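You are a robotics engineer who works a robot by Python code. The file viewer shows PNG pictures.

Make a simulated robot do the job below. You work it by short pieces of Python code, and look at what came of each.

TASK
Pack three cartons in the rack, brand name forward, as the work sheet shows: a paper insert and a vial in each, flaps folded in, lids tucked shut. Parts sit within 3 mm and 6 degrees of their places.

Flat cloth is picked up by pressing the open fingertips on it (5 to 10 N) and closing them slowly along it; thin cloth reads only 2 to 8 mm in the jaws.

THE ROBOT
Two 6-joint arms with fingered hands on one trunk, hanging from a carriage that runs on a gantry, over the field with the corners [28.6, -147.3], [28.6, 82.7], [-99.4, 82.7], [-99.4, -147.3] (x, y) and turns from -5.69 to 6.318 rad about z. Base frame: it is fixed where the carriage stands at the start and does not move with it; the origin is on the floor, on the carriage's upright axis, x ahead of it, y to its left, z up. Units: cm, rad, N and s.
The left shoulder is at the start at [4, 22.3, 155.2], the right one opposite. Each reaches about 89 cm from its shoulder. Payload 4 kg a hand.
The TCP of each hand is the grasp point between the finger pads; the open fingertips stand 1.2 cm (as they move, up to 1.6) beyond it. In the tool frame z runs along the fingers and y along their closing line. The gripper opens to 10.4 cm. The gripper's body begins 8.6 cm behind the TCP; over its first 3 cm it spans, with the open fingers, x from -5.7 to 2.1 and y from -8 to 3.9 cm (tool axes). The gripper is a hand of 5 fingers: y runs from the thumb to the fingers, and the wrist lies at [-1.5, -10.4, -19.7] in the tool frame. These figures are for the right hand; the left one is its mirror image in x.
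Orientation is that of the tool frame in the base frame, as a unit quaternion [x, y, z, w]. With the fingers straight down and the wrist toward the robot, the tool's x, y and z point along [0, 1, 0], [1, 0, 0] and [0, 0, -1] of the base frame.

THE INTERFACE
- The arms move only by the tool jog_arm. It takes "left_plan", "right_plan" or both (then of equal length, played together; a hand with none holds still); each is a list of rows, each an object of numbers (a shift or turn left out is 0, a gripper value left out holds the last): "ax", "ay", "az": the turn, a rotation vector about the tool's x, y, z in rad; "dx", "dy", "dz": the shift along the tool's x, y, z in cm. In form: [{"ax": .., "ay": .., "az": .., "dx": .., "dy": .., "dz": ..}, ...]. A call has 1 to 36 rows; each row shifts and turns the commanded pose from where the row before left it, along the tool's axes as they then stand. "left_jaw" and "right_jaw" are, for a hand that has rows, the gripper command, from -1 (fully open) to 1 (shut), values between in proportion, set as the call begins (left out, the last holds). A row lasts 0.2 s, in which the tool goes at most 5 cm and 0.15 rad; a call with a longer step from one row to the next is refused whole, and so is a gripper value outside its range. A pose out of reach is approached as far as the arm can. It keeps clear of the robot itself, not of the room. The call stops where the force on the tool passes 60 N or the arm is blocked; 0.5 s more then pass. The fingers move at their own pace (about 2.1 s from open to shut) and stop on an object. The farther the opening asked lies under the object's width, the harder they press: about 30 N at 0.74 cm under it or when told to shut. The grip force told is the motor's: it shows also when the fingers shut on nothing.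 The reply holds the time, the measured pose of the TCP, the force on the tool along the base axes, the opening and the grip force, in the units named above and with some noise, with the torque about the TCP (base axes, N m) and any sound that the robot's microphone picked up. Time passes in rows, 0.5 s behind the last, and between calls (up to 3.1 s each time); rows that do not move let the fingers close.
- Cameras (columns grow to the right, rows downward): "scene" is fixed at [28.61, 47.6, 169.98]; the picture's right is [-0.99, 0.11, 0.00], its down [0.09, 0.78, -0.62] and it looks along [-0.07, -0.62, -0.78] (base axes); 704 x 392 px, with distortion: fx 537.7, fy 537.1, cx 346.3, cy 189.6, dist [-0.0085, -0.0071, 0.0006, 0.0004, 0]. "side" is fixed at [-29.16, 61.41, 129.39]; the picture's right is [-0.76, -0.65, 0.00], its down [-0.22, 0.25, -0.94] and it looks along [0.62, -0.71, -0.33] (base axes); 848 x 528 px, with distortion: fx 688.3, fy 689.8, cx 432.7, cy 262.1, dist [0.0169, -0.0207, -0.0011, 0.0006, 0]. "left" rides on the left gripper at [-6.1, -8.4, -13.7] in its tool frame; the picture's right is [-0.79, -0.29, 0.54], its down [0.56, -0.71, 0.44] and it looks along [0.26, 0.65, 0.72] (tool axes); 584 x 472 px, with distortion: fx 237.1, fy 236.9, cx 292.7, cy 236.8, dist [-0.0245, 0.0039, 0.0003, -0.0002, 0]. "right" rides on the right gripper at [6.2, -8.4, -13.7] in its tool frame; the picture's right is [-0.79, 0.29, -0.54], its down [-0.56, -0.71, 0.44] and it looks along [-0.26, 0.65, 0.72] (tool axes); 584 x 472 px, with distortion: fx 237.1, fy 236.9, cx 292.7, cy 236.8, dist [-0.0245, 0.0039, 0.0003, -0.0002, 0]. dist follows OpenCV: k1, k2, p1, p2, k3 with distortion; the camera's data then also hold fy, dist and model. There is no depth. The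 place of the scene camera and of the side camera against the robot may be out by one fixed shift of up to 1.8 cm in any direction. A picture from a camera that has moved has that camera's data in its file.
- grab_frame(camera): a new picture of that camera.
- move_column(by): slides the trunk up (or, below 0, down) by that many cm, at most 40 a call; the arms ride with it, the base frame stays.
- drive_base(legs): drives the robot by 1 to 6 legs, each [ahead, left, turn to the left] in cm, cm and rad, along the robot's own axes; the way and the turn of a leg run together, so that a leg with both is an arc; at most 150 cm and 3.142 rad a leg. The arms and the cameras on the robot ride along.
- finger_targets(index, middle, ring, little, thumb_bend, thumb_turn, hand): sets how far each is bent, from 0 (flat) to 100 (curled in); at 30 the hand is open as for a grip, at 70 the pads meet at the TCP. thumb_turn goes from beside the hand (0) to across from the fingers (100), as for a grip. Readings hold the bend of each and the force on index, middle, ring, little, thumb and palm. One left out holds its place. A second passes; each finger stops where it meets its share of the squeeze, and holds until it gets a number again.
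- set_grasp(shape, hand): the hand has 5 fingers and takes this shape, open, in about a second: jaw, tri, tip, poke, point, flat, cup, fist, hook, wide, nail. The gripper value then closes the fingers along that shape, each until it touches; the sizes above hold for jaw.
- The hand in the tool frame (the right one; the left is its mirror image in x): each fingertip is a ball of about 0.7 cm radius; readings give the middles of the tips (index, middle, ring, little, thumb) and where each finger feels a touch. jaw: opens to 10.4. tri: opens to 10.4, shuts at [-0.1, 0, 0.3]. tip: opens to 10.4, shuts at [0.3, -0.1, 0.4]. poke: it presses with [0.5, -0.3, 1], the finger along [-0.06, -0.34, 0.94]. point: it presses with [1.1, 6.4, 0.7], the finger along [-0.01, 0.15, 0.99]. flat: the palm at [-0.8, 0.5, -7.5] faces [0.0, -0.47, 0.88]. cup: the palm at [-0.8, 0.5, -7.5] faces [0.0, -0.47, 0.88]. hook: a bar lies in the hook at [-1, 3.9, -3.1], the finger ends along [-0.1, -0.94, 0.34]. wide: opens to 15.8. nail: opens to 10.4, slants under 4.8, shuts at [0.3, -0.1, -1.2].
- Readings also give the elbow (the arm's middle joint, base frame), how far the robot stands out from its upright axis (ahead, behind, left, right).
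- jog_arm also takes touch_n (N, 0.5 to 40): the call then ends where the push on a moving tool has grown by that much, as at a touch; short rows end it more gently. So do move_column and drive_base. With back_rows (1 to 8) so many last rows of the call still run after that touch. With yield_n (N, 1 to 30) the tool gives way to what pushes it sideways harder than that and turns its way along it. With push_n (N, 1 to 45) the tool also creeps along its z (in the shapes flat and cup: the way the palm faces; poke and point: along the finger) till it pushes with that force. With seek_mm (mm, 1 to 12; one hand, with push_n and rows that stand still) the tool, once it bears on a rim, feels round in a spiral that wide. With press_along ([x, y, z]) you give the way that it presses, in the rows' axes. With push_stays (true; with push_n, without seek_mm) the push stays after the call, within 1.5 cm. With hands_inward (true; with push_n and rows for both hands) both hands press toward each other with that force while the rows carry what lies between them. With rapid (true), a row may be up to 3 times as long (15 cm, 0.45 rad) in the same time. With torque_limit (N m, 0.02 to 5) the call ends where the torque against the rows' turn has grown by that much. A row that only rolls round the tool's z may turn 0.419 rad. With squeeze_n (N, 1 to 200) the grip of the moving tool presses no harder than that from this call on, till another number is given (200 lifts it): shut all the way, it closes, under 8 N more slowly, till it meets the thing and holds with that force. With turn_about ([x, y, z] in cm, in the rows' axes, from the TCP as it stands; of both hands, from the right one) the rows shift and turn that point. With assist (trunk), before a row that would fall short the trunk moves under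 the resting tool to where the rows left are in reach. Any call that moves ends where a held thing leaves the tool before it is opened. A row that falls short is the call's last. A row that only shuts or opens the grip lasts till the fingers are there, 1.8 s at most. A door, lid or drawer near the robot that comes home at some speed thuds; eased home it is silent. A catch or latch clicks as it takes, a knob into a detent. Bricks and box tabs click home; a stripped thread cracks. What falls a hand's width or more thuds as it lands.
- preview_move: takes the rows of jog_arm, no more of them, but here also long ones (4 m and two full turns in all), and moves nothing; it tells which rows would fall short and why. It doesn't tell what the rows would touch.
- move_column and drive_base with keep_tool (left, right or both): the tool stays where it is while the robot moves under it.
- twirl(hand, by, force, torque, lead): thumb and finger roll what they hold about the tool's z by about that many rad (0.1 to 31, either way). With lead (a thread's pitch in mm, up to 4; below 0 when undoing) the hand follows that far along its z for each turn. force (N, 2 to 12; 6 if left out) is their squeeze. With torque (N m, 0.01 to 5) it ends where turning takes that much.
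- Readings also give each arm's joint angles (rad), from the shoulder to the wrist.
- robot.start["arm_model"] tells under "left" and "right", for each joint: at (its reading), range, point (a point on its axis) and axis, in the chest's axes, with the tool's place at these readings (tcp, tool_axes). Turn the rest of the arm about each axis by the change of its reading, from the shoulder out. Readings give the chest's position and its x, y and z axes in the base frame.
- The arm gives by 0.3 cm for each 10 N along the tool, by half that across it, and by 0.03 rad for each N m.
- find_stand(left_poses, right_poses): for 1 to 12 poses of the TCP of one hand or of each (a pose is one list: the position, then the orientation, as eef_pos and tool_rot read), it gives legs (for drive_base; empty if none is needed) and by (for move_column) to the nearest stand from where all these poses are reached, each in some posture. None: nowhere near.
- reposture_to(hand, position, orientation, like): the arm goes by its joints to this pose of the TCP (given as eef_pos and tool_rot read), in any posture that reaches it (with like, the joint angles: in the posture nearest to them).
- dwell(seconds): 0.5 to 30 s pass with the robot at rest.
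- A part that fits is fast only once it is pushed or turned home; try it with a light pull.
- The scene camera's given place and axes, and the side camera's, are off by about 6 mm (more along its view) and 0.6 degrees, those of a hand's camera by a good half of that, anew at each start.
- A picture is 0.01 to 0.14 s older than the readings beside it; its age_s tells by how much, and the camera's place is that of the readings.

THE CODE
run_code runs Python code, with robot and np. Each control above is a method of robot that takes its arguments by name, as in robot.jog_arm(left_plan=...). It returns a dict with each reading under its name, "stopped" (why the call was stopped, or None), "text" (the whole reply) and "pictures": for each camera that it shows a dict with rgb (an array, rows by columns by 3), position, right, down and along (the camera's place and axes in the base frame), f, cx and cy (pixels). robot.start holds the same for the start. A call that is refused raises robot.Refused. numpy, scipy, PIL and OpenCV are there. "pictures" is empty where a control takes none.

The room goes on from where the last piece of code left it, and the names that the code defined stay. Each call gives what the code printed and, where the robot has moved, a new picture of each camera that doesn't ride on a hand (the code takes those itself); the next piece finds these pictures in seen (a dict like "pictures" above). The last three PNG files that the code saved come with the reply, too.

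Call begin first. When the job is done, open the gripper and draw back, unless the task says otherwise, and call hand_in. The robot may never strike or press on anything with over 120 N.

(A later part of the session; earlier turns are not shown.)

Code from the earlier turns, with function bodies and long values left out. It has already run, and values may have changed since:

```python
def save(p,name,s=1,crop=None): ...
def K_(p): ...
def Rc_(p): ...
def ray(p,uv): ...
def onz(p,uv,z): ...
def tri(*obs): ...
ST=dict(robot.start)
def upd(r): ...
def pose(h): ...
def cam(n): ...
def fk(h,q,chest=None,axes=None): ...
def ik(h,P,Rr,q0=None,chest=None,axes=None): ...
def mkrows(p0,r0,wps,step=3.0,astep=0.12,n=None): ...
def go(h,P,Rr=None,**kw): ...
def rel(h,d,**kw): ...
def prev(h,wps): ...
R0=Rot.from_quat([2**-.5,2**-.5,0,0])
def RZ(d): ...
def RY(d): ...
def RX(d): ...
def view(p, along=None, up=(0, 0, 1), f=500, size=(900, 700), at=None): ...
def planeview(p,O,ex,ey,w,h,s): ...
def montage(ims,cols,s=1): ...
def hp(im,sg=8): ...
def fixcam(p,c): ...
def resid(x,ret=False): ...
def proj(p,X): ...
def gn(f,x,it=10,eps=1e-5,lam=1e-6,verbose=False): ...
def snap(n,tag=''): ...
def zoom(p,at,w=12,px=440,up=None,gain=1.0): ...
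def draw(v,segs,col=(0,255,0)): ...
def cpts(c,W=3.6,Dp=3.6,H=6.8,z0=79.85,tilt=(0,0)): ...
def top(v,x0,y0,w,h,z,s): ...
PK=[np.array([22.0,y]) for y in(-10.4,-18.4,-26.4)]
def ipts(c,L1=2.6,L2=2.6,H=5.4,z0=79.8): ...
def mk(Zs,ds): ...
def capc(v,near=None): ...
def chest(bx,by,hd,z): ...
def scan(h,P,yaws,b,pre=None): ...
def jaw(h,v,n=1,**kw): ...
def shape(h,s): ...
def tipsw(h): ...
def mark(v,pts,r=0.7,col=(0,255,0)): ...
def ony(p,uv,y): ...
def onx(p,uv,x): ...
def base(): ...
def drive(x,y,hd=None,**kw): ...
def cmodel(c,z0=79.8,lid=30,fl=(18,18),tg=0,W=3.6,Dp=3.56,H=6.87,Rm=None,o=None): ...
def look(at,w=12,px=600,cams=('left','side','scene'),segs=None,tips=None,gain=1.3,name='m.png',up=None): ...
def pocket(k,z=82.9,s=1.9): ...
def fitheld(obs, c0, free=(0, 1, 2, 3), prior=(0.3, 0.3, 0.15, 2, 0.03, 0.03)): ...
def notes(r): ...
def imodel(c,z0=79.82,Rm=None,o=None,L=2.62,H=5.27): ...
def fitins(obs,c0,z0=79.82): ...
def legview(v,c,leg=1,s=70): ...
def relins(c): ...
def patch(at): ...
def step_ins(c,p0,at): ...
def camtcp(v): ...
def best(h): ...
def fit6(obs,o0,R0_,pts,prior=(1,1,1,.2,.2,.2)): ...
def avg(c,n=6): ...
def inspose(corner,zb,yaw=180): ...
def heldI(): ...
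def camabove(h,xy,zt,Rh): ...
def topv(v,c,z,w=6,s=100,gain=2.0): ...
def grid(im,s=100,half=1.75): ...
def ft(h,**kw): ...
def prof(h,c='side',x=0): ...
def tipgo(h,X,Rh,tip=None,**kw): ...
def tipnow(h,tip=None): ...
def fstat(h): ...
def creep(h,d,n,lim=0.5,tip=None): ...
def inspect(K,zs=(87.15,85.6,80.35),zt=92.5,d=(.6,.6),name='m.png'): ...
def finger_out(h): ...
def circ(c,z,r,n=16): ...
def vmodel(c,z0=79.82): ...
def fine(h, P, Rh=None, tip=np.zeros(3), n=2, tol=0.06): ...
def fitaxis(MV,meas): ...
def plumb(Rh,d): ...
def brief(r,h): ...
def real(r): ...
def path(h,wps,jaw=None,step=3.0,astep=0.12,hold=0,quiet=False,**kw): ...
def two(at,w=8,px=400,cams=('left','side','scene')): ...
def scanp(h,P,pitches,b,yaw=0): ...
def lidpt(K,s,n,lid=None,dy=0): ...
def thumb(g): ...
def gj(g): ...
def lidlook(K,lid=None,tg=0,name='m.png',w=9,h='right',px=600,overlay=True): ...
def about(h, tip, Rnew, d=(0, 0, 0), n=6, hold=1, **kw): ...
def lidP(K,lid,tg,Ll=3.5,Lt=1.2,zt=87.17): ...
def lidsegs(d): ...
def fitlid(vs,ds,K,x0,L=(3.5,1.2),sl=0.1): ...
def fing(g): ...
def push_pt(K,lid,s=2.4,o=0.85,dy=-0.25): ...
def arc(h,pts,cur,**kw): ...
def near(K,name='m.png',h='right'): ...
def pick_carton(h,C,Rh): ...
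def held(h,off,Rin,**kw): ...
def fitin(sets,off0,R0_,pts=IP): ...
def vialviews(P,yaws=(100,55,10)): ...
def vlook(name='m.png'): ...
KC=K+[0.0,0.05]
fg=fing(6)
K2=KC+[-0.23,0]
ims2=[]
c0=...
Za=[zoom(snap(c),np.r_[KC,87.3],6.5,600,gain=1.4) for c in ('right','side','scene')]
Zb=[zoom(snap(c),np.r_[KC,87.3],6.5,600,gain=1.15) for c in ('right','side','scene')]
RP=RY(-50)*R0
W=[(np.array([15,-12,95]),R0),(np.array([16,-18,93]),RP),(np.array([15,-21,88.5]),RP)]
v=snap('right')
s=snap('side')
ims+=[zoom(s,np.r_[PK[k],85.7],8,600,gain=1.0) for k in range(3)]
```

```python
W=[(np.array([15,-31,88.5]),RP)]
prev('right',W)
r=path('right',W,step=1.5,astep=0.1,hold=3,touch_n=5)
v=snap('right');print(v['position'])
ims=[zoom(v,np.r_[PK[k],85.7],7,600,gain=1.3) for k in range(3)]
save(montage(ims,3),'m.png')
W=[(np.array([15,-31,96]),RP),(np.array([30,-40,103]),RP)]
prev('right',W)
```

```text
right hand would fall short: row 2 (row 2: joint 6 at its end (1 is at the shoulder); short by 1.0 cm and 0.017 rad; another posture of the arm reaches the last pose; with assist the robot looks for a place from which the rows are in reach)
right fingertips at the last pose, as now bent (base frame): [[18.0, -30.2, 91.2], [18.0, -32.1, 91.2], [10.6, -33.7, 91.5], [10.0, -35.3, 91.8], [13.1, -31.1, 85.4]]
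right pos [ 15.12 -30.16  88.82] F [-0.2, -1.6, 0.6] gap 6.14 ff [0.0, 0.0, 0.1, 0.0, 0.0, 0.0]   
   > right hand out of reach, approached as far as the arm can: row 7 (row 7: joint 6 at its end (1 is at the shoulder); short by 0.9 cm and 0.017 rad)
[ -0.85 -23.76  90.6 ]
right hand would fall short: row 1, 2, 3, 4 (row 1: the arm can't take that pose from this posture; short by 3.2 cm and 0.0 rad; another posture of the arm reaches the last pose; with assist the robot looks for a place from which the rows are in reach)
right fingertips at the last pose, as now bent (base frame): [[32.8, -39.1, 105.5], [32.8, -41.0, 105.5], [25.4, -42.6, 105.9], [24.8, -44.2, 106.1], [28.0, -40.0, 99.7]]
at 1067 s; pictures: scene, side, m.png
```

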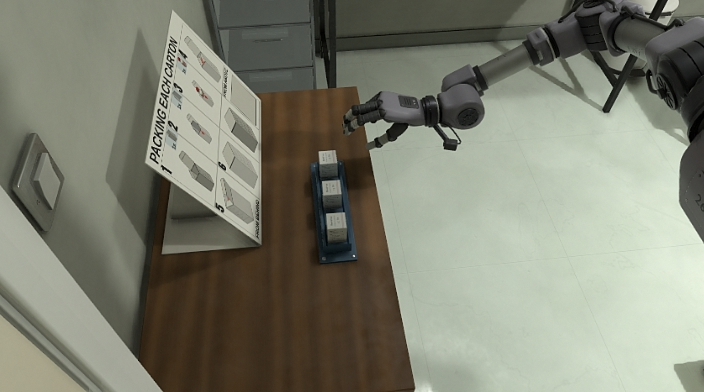

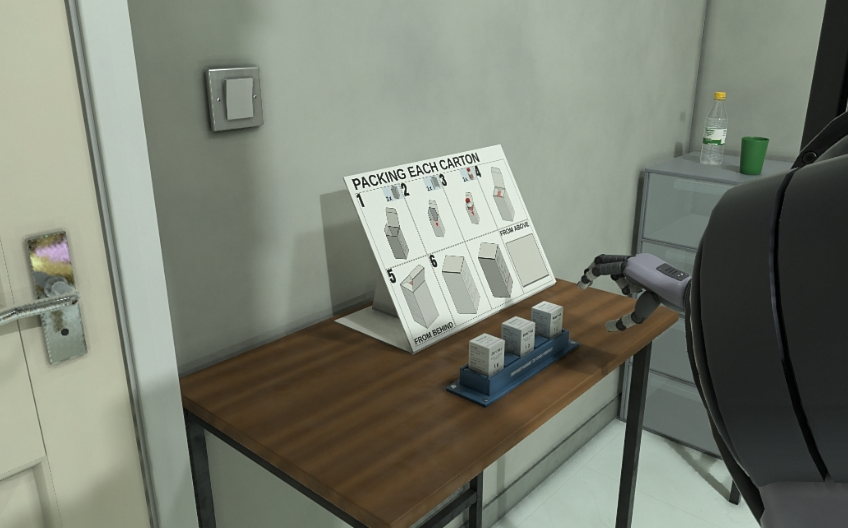

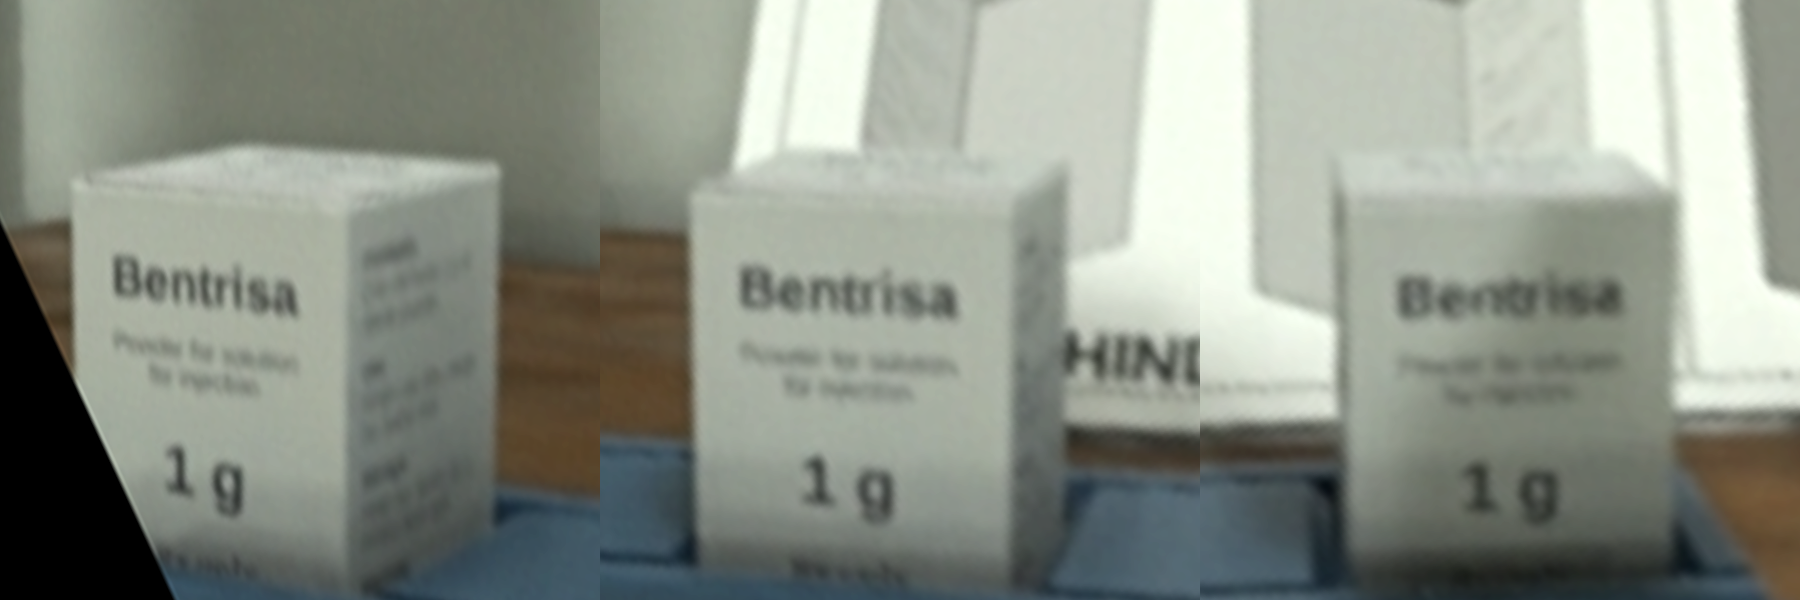

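```python
W=[(np.array([15,-21,90]),RP),(np.array([16,-18,98]),RP),(np.array([30,-24,105]),RY(-40)*R0)]
prev('right',W)
r=path('right',W,step=2,astep=0.1,hold=3,touch_n=5)
v=snap('right');print(v['position'])
z=zoom(v,[46,-24,97],30,1200,gain=1.1);save(z,'m2.png')
r=path('right',[(np.array([12,-16,100]),RY(-20)*R0),(np.array([6,-14,90]),R0)],step=2.5,astep=0.1,hold=1)
r=upd(robot.move_column(by=25))
r=drive(-35,-5,0)
r=upd(robot.jog_arm(left_plan=[dict(dx=0.)]*8,right_plan=[dict(dx=0.)]*8,left_jaw=-1.,right_jaw=-1.))
upd(robot.dwell(seconds=3))
print(pose('left')[0],pose('right')[0],ST['left_finger_gap'],ST['right_finger_gap'])
segs=sum([cmodel([*PK[k],0],z0=80.27,lid=None,fl=None)[0:12:3] for k in range(3)],[])
ims=[]
for c in('side','scene'):
    s=snap(c);ims+=[draw(zoom(s,np.r_[PK[k],86],7,500),segs) for k in range(3)]
save(montage(ims,3),'m.png')
```

```text
every row is in reach
right fingertips at the last pose, as now bent (base frame): [[33.3, -23.1, 106.9], [33.3, -25.0, 106.9], [26.1, -26.6, 108.6], [25.5, -28.2, 108.9], [27.6, -24.0, 102.1]]
right pos [ 30.13 -23.89 104.8 ] F [0.13, -0.14, 0.29] gap 6.14 ff [0.0, 0.0, 0.0, 0.1, 0.0, 0.0]   
[ 14.9  -17.83 109.53]
right pos [ 12.39 -16.39 100.26] F [0.5, 0.1, 0.5] gap 6.14 ff [0.0, 0.0, 0.0, 0.1, 0.0, 0.1]   
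   > right hand out of reach, approached as far as the arm can: row 9 (row 9: joint 3 at its end (1 is at the shoulder); short by 0.5 cm and 0.0 rad)
base [-35.05  -5.35  -0.04] None []
[ -1.8   21.66 102.17] [ 10.59 -39.38 125.24] 9.86 9.82
at 1103 s; pictures: scene, side, m2.png, m.png
```

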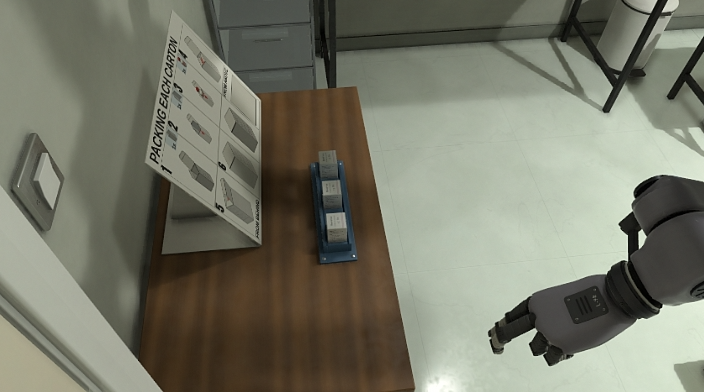

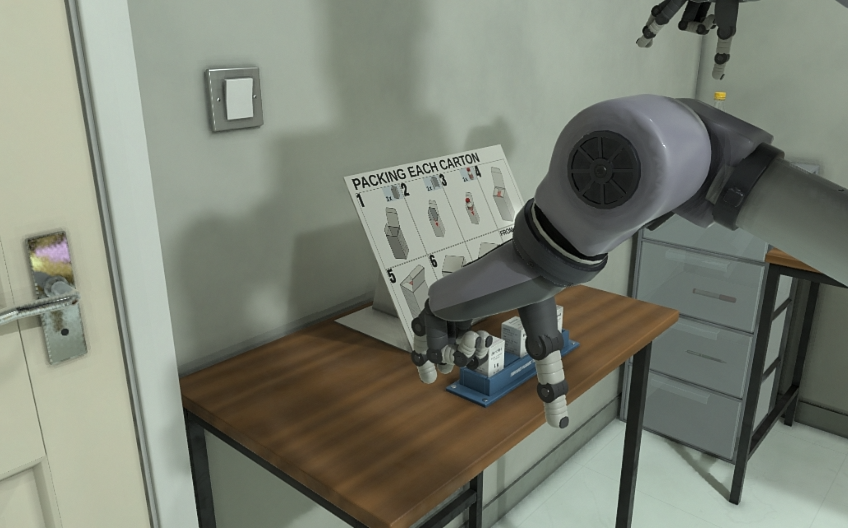

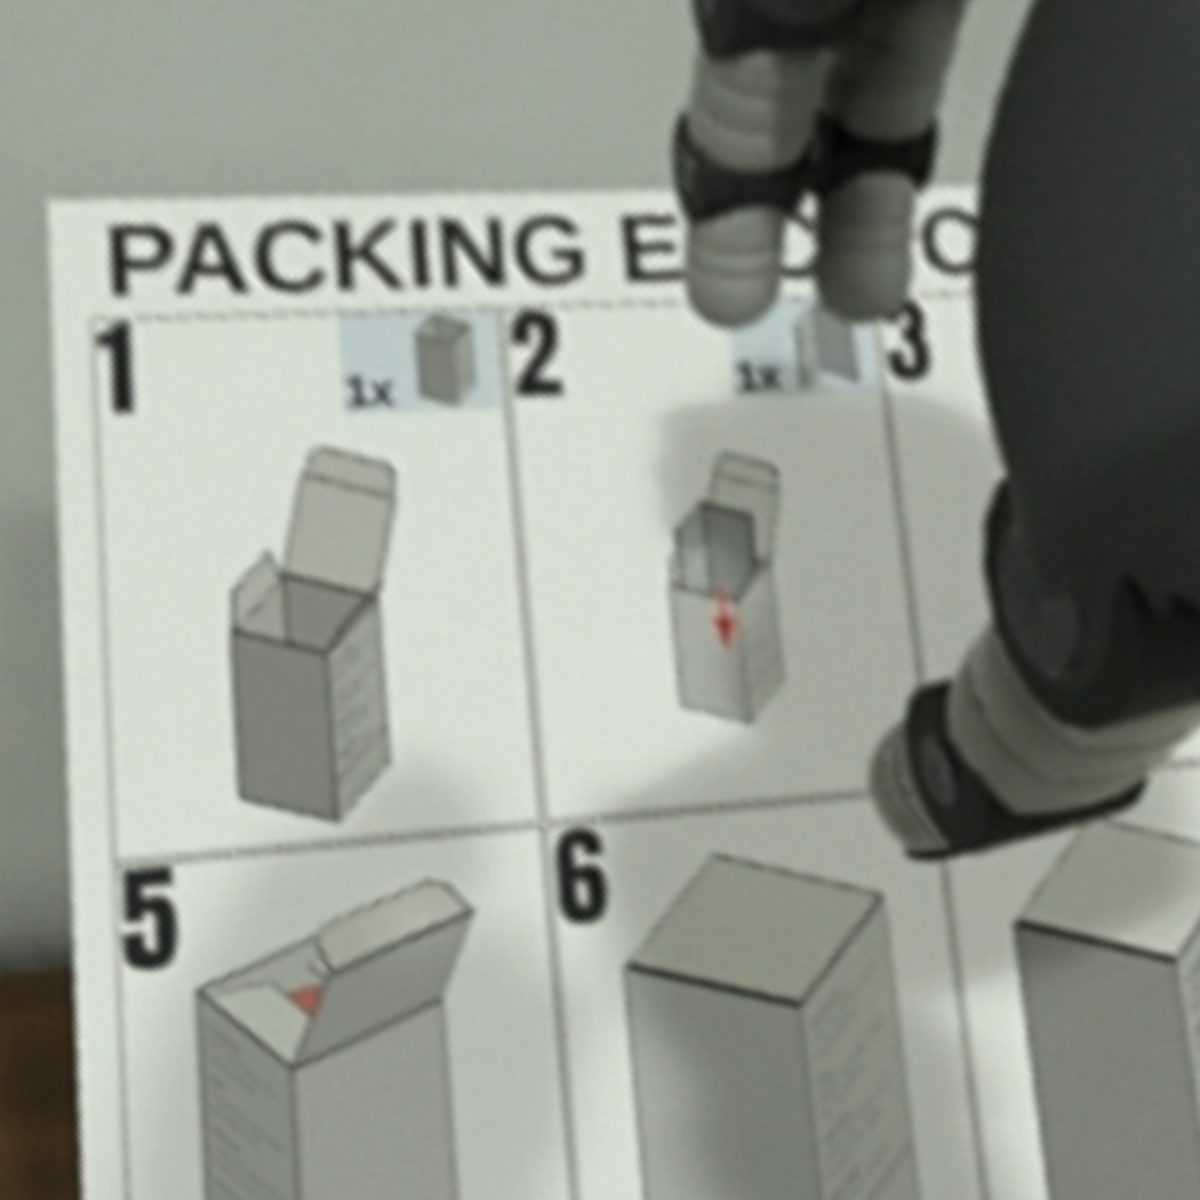

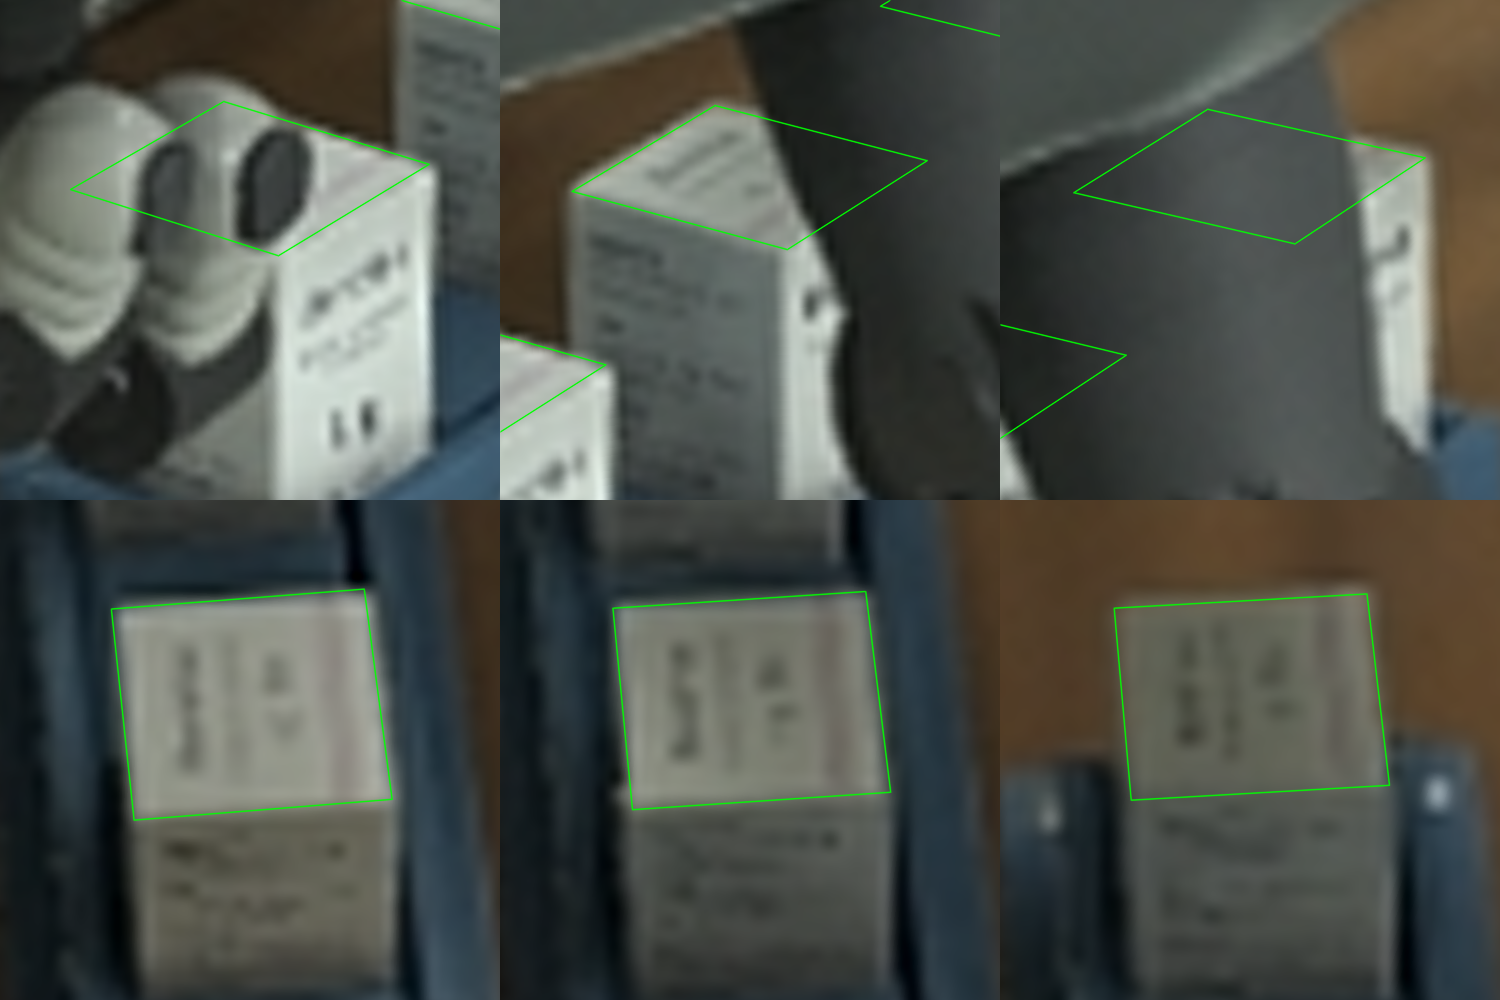

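Request:
hand_in()

```text
Handed in.
```

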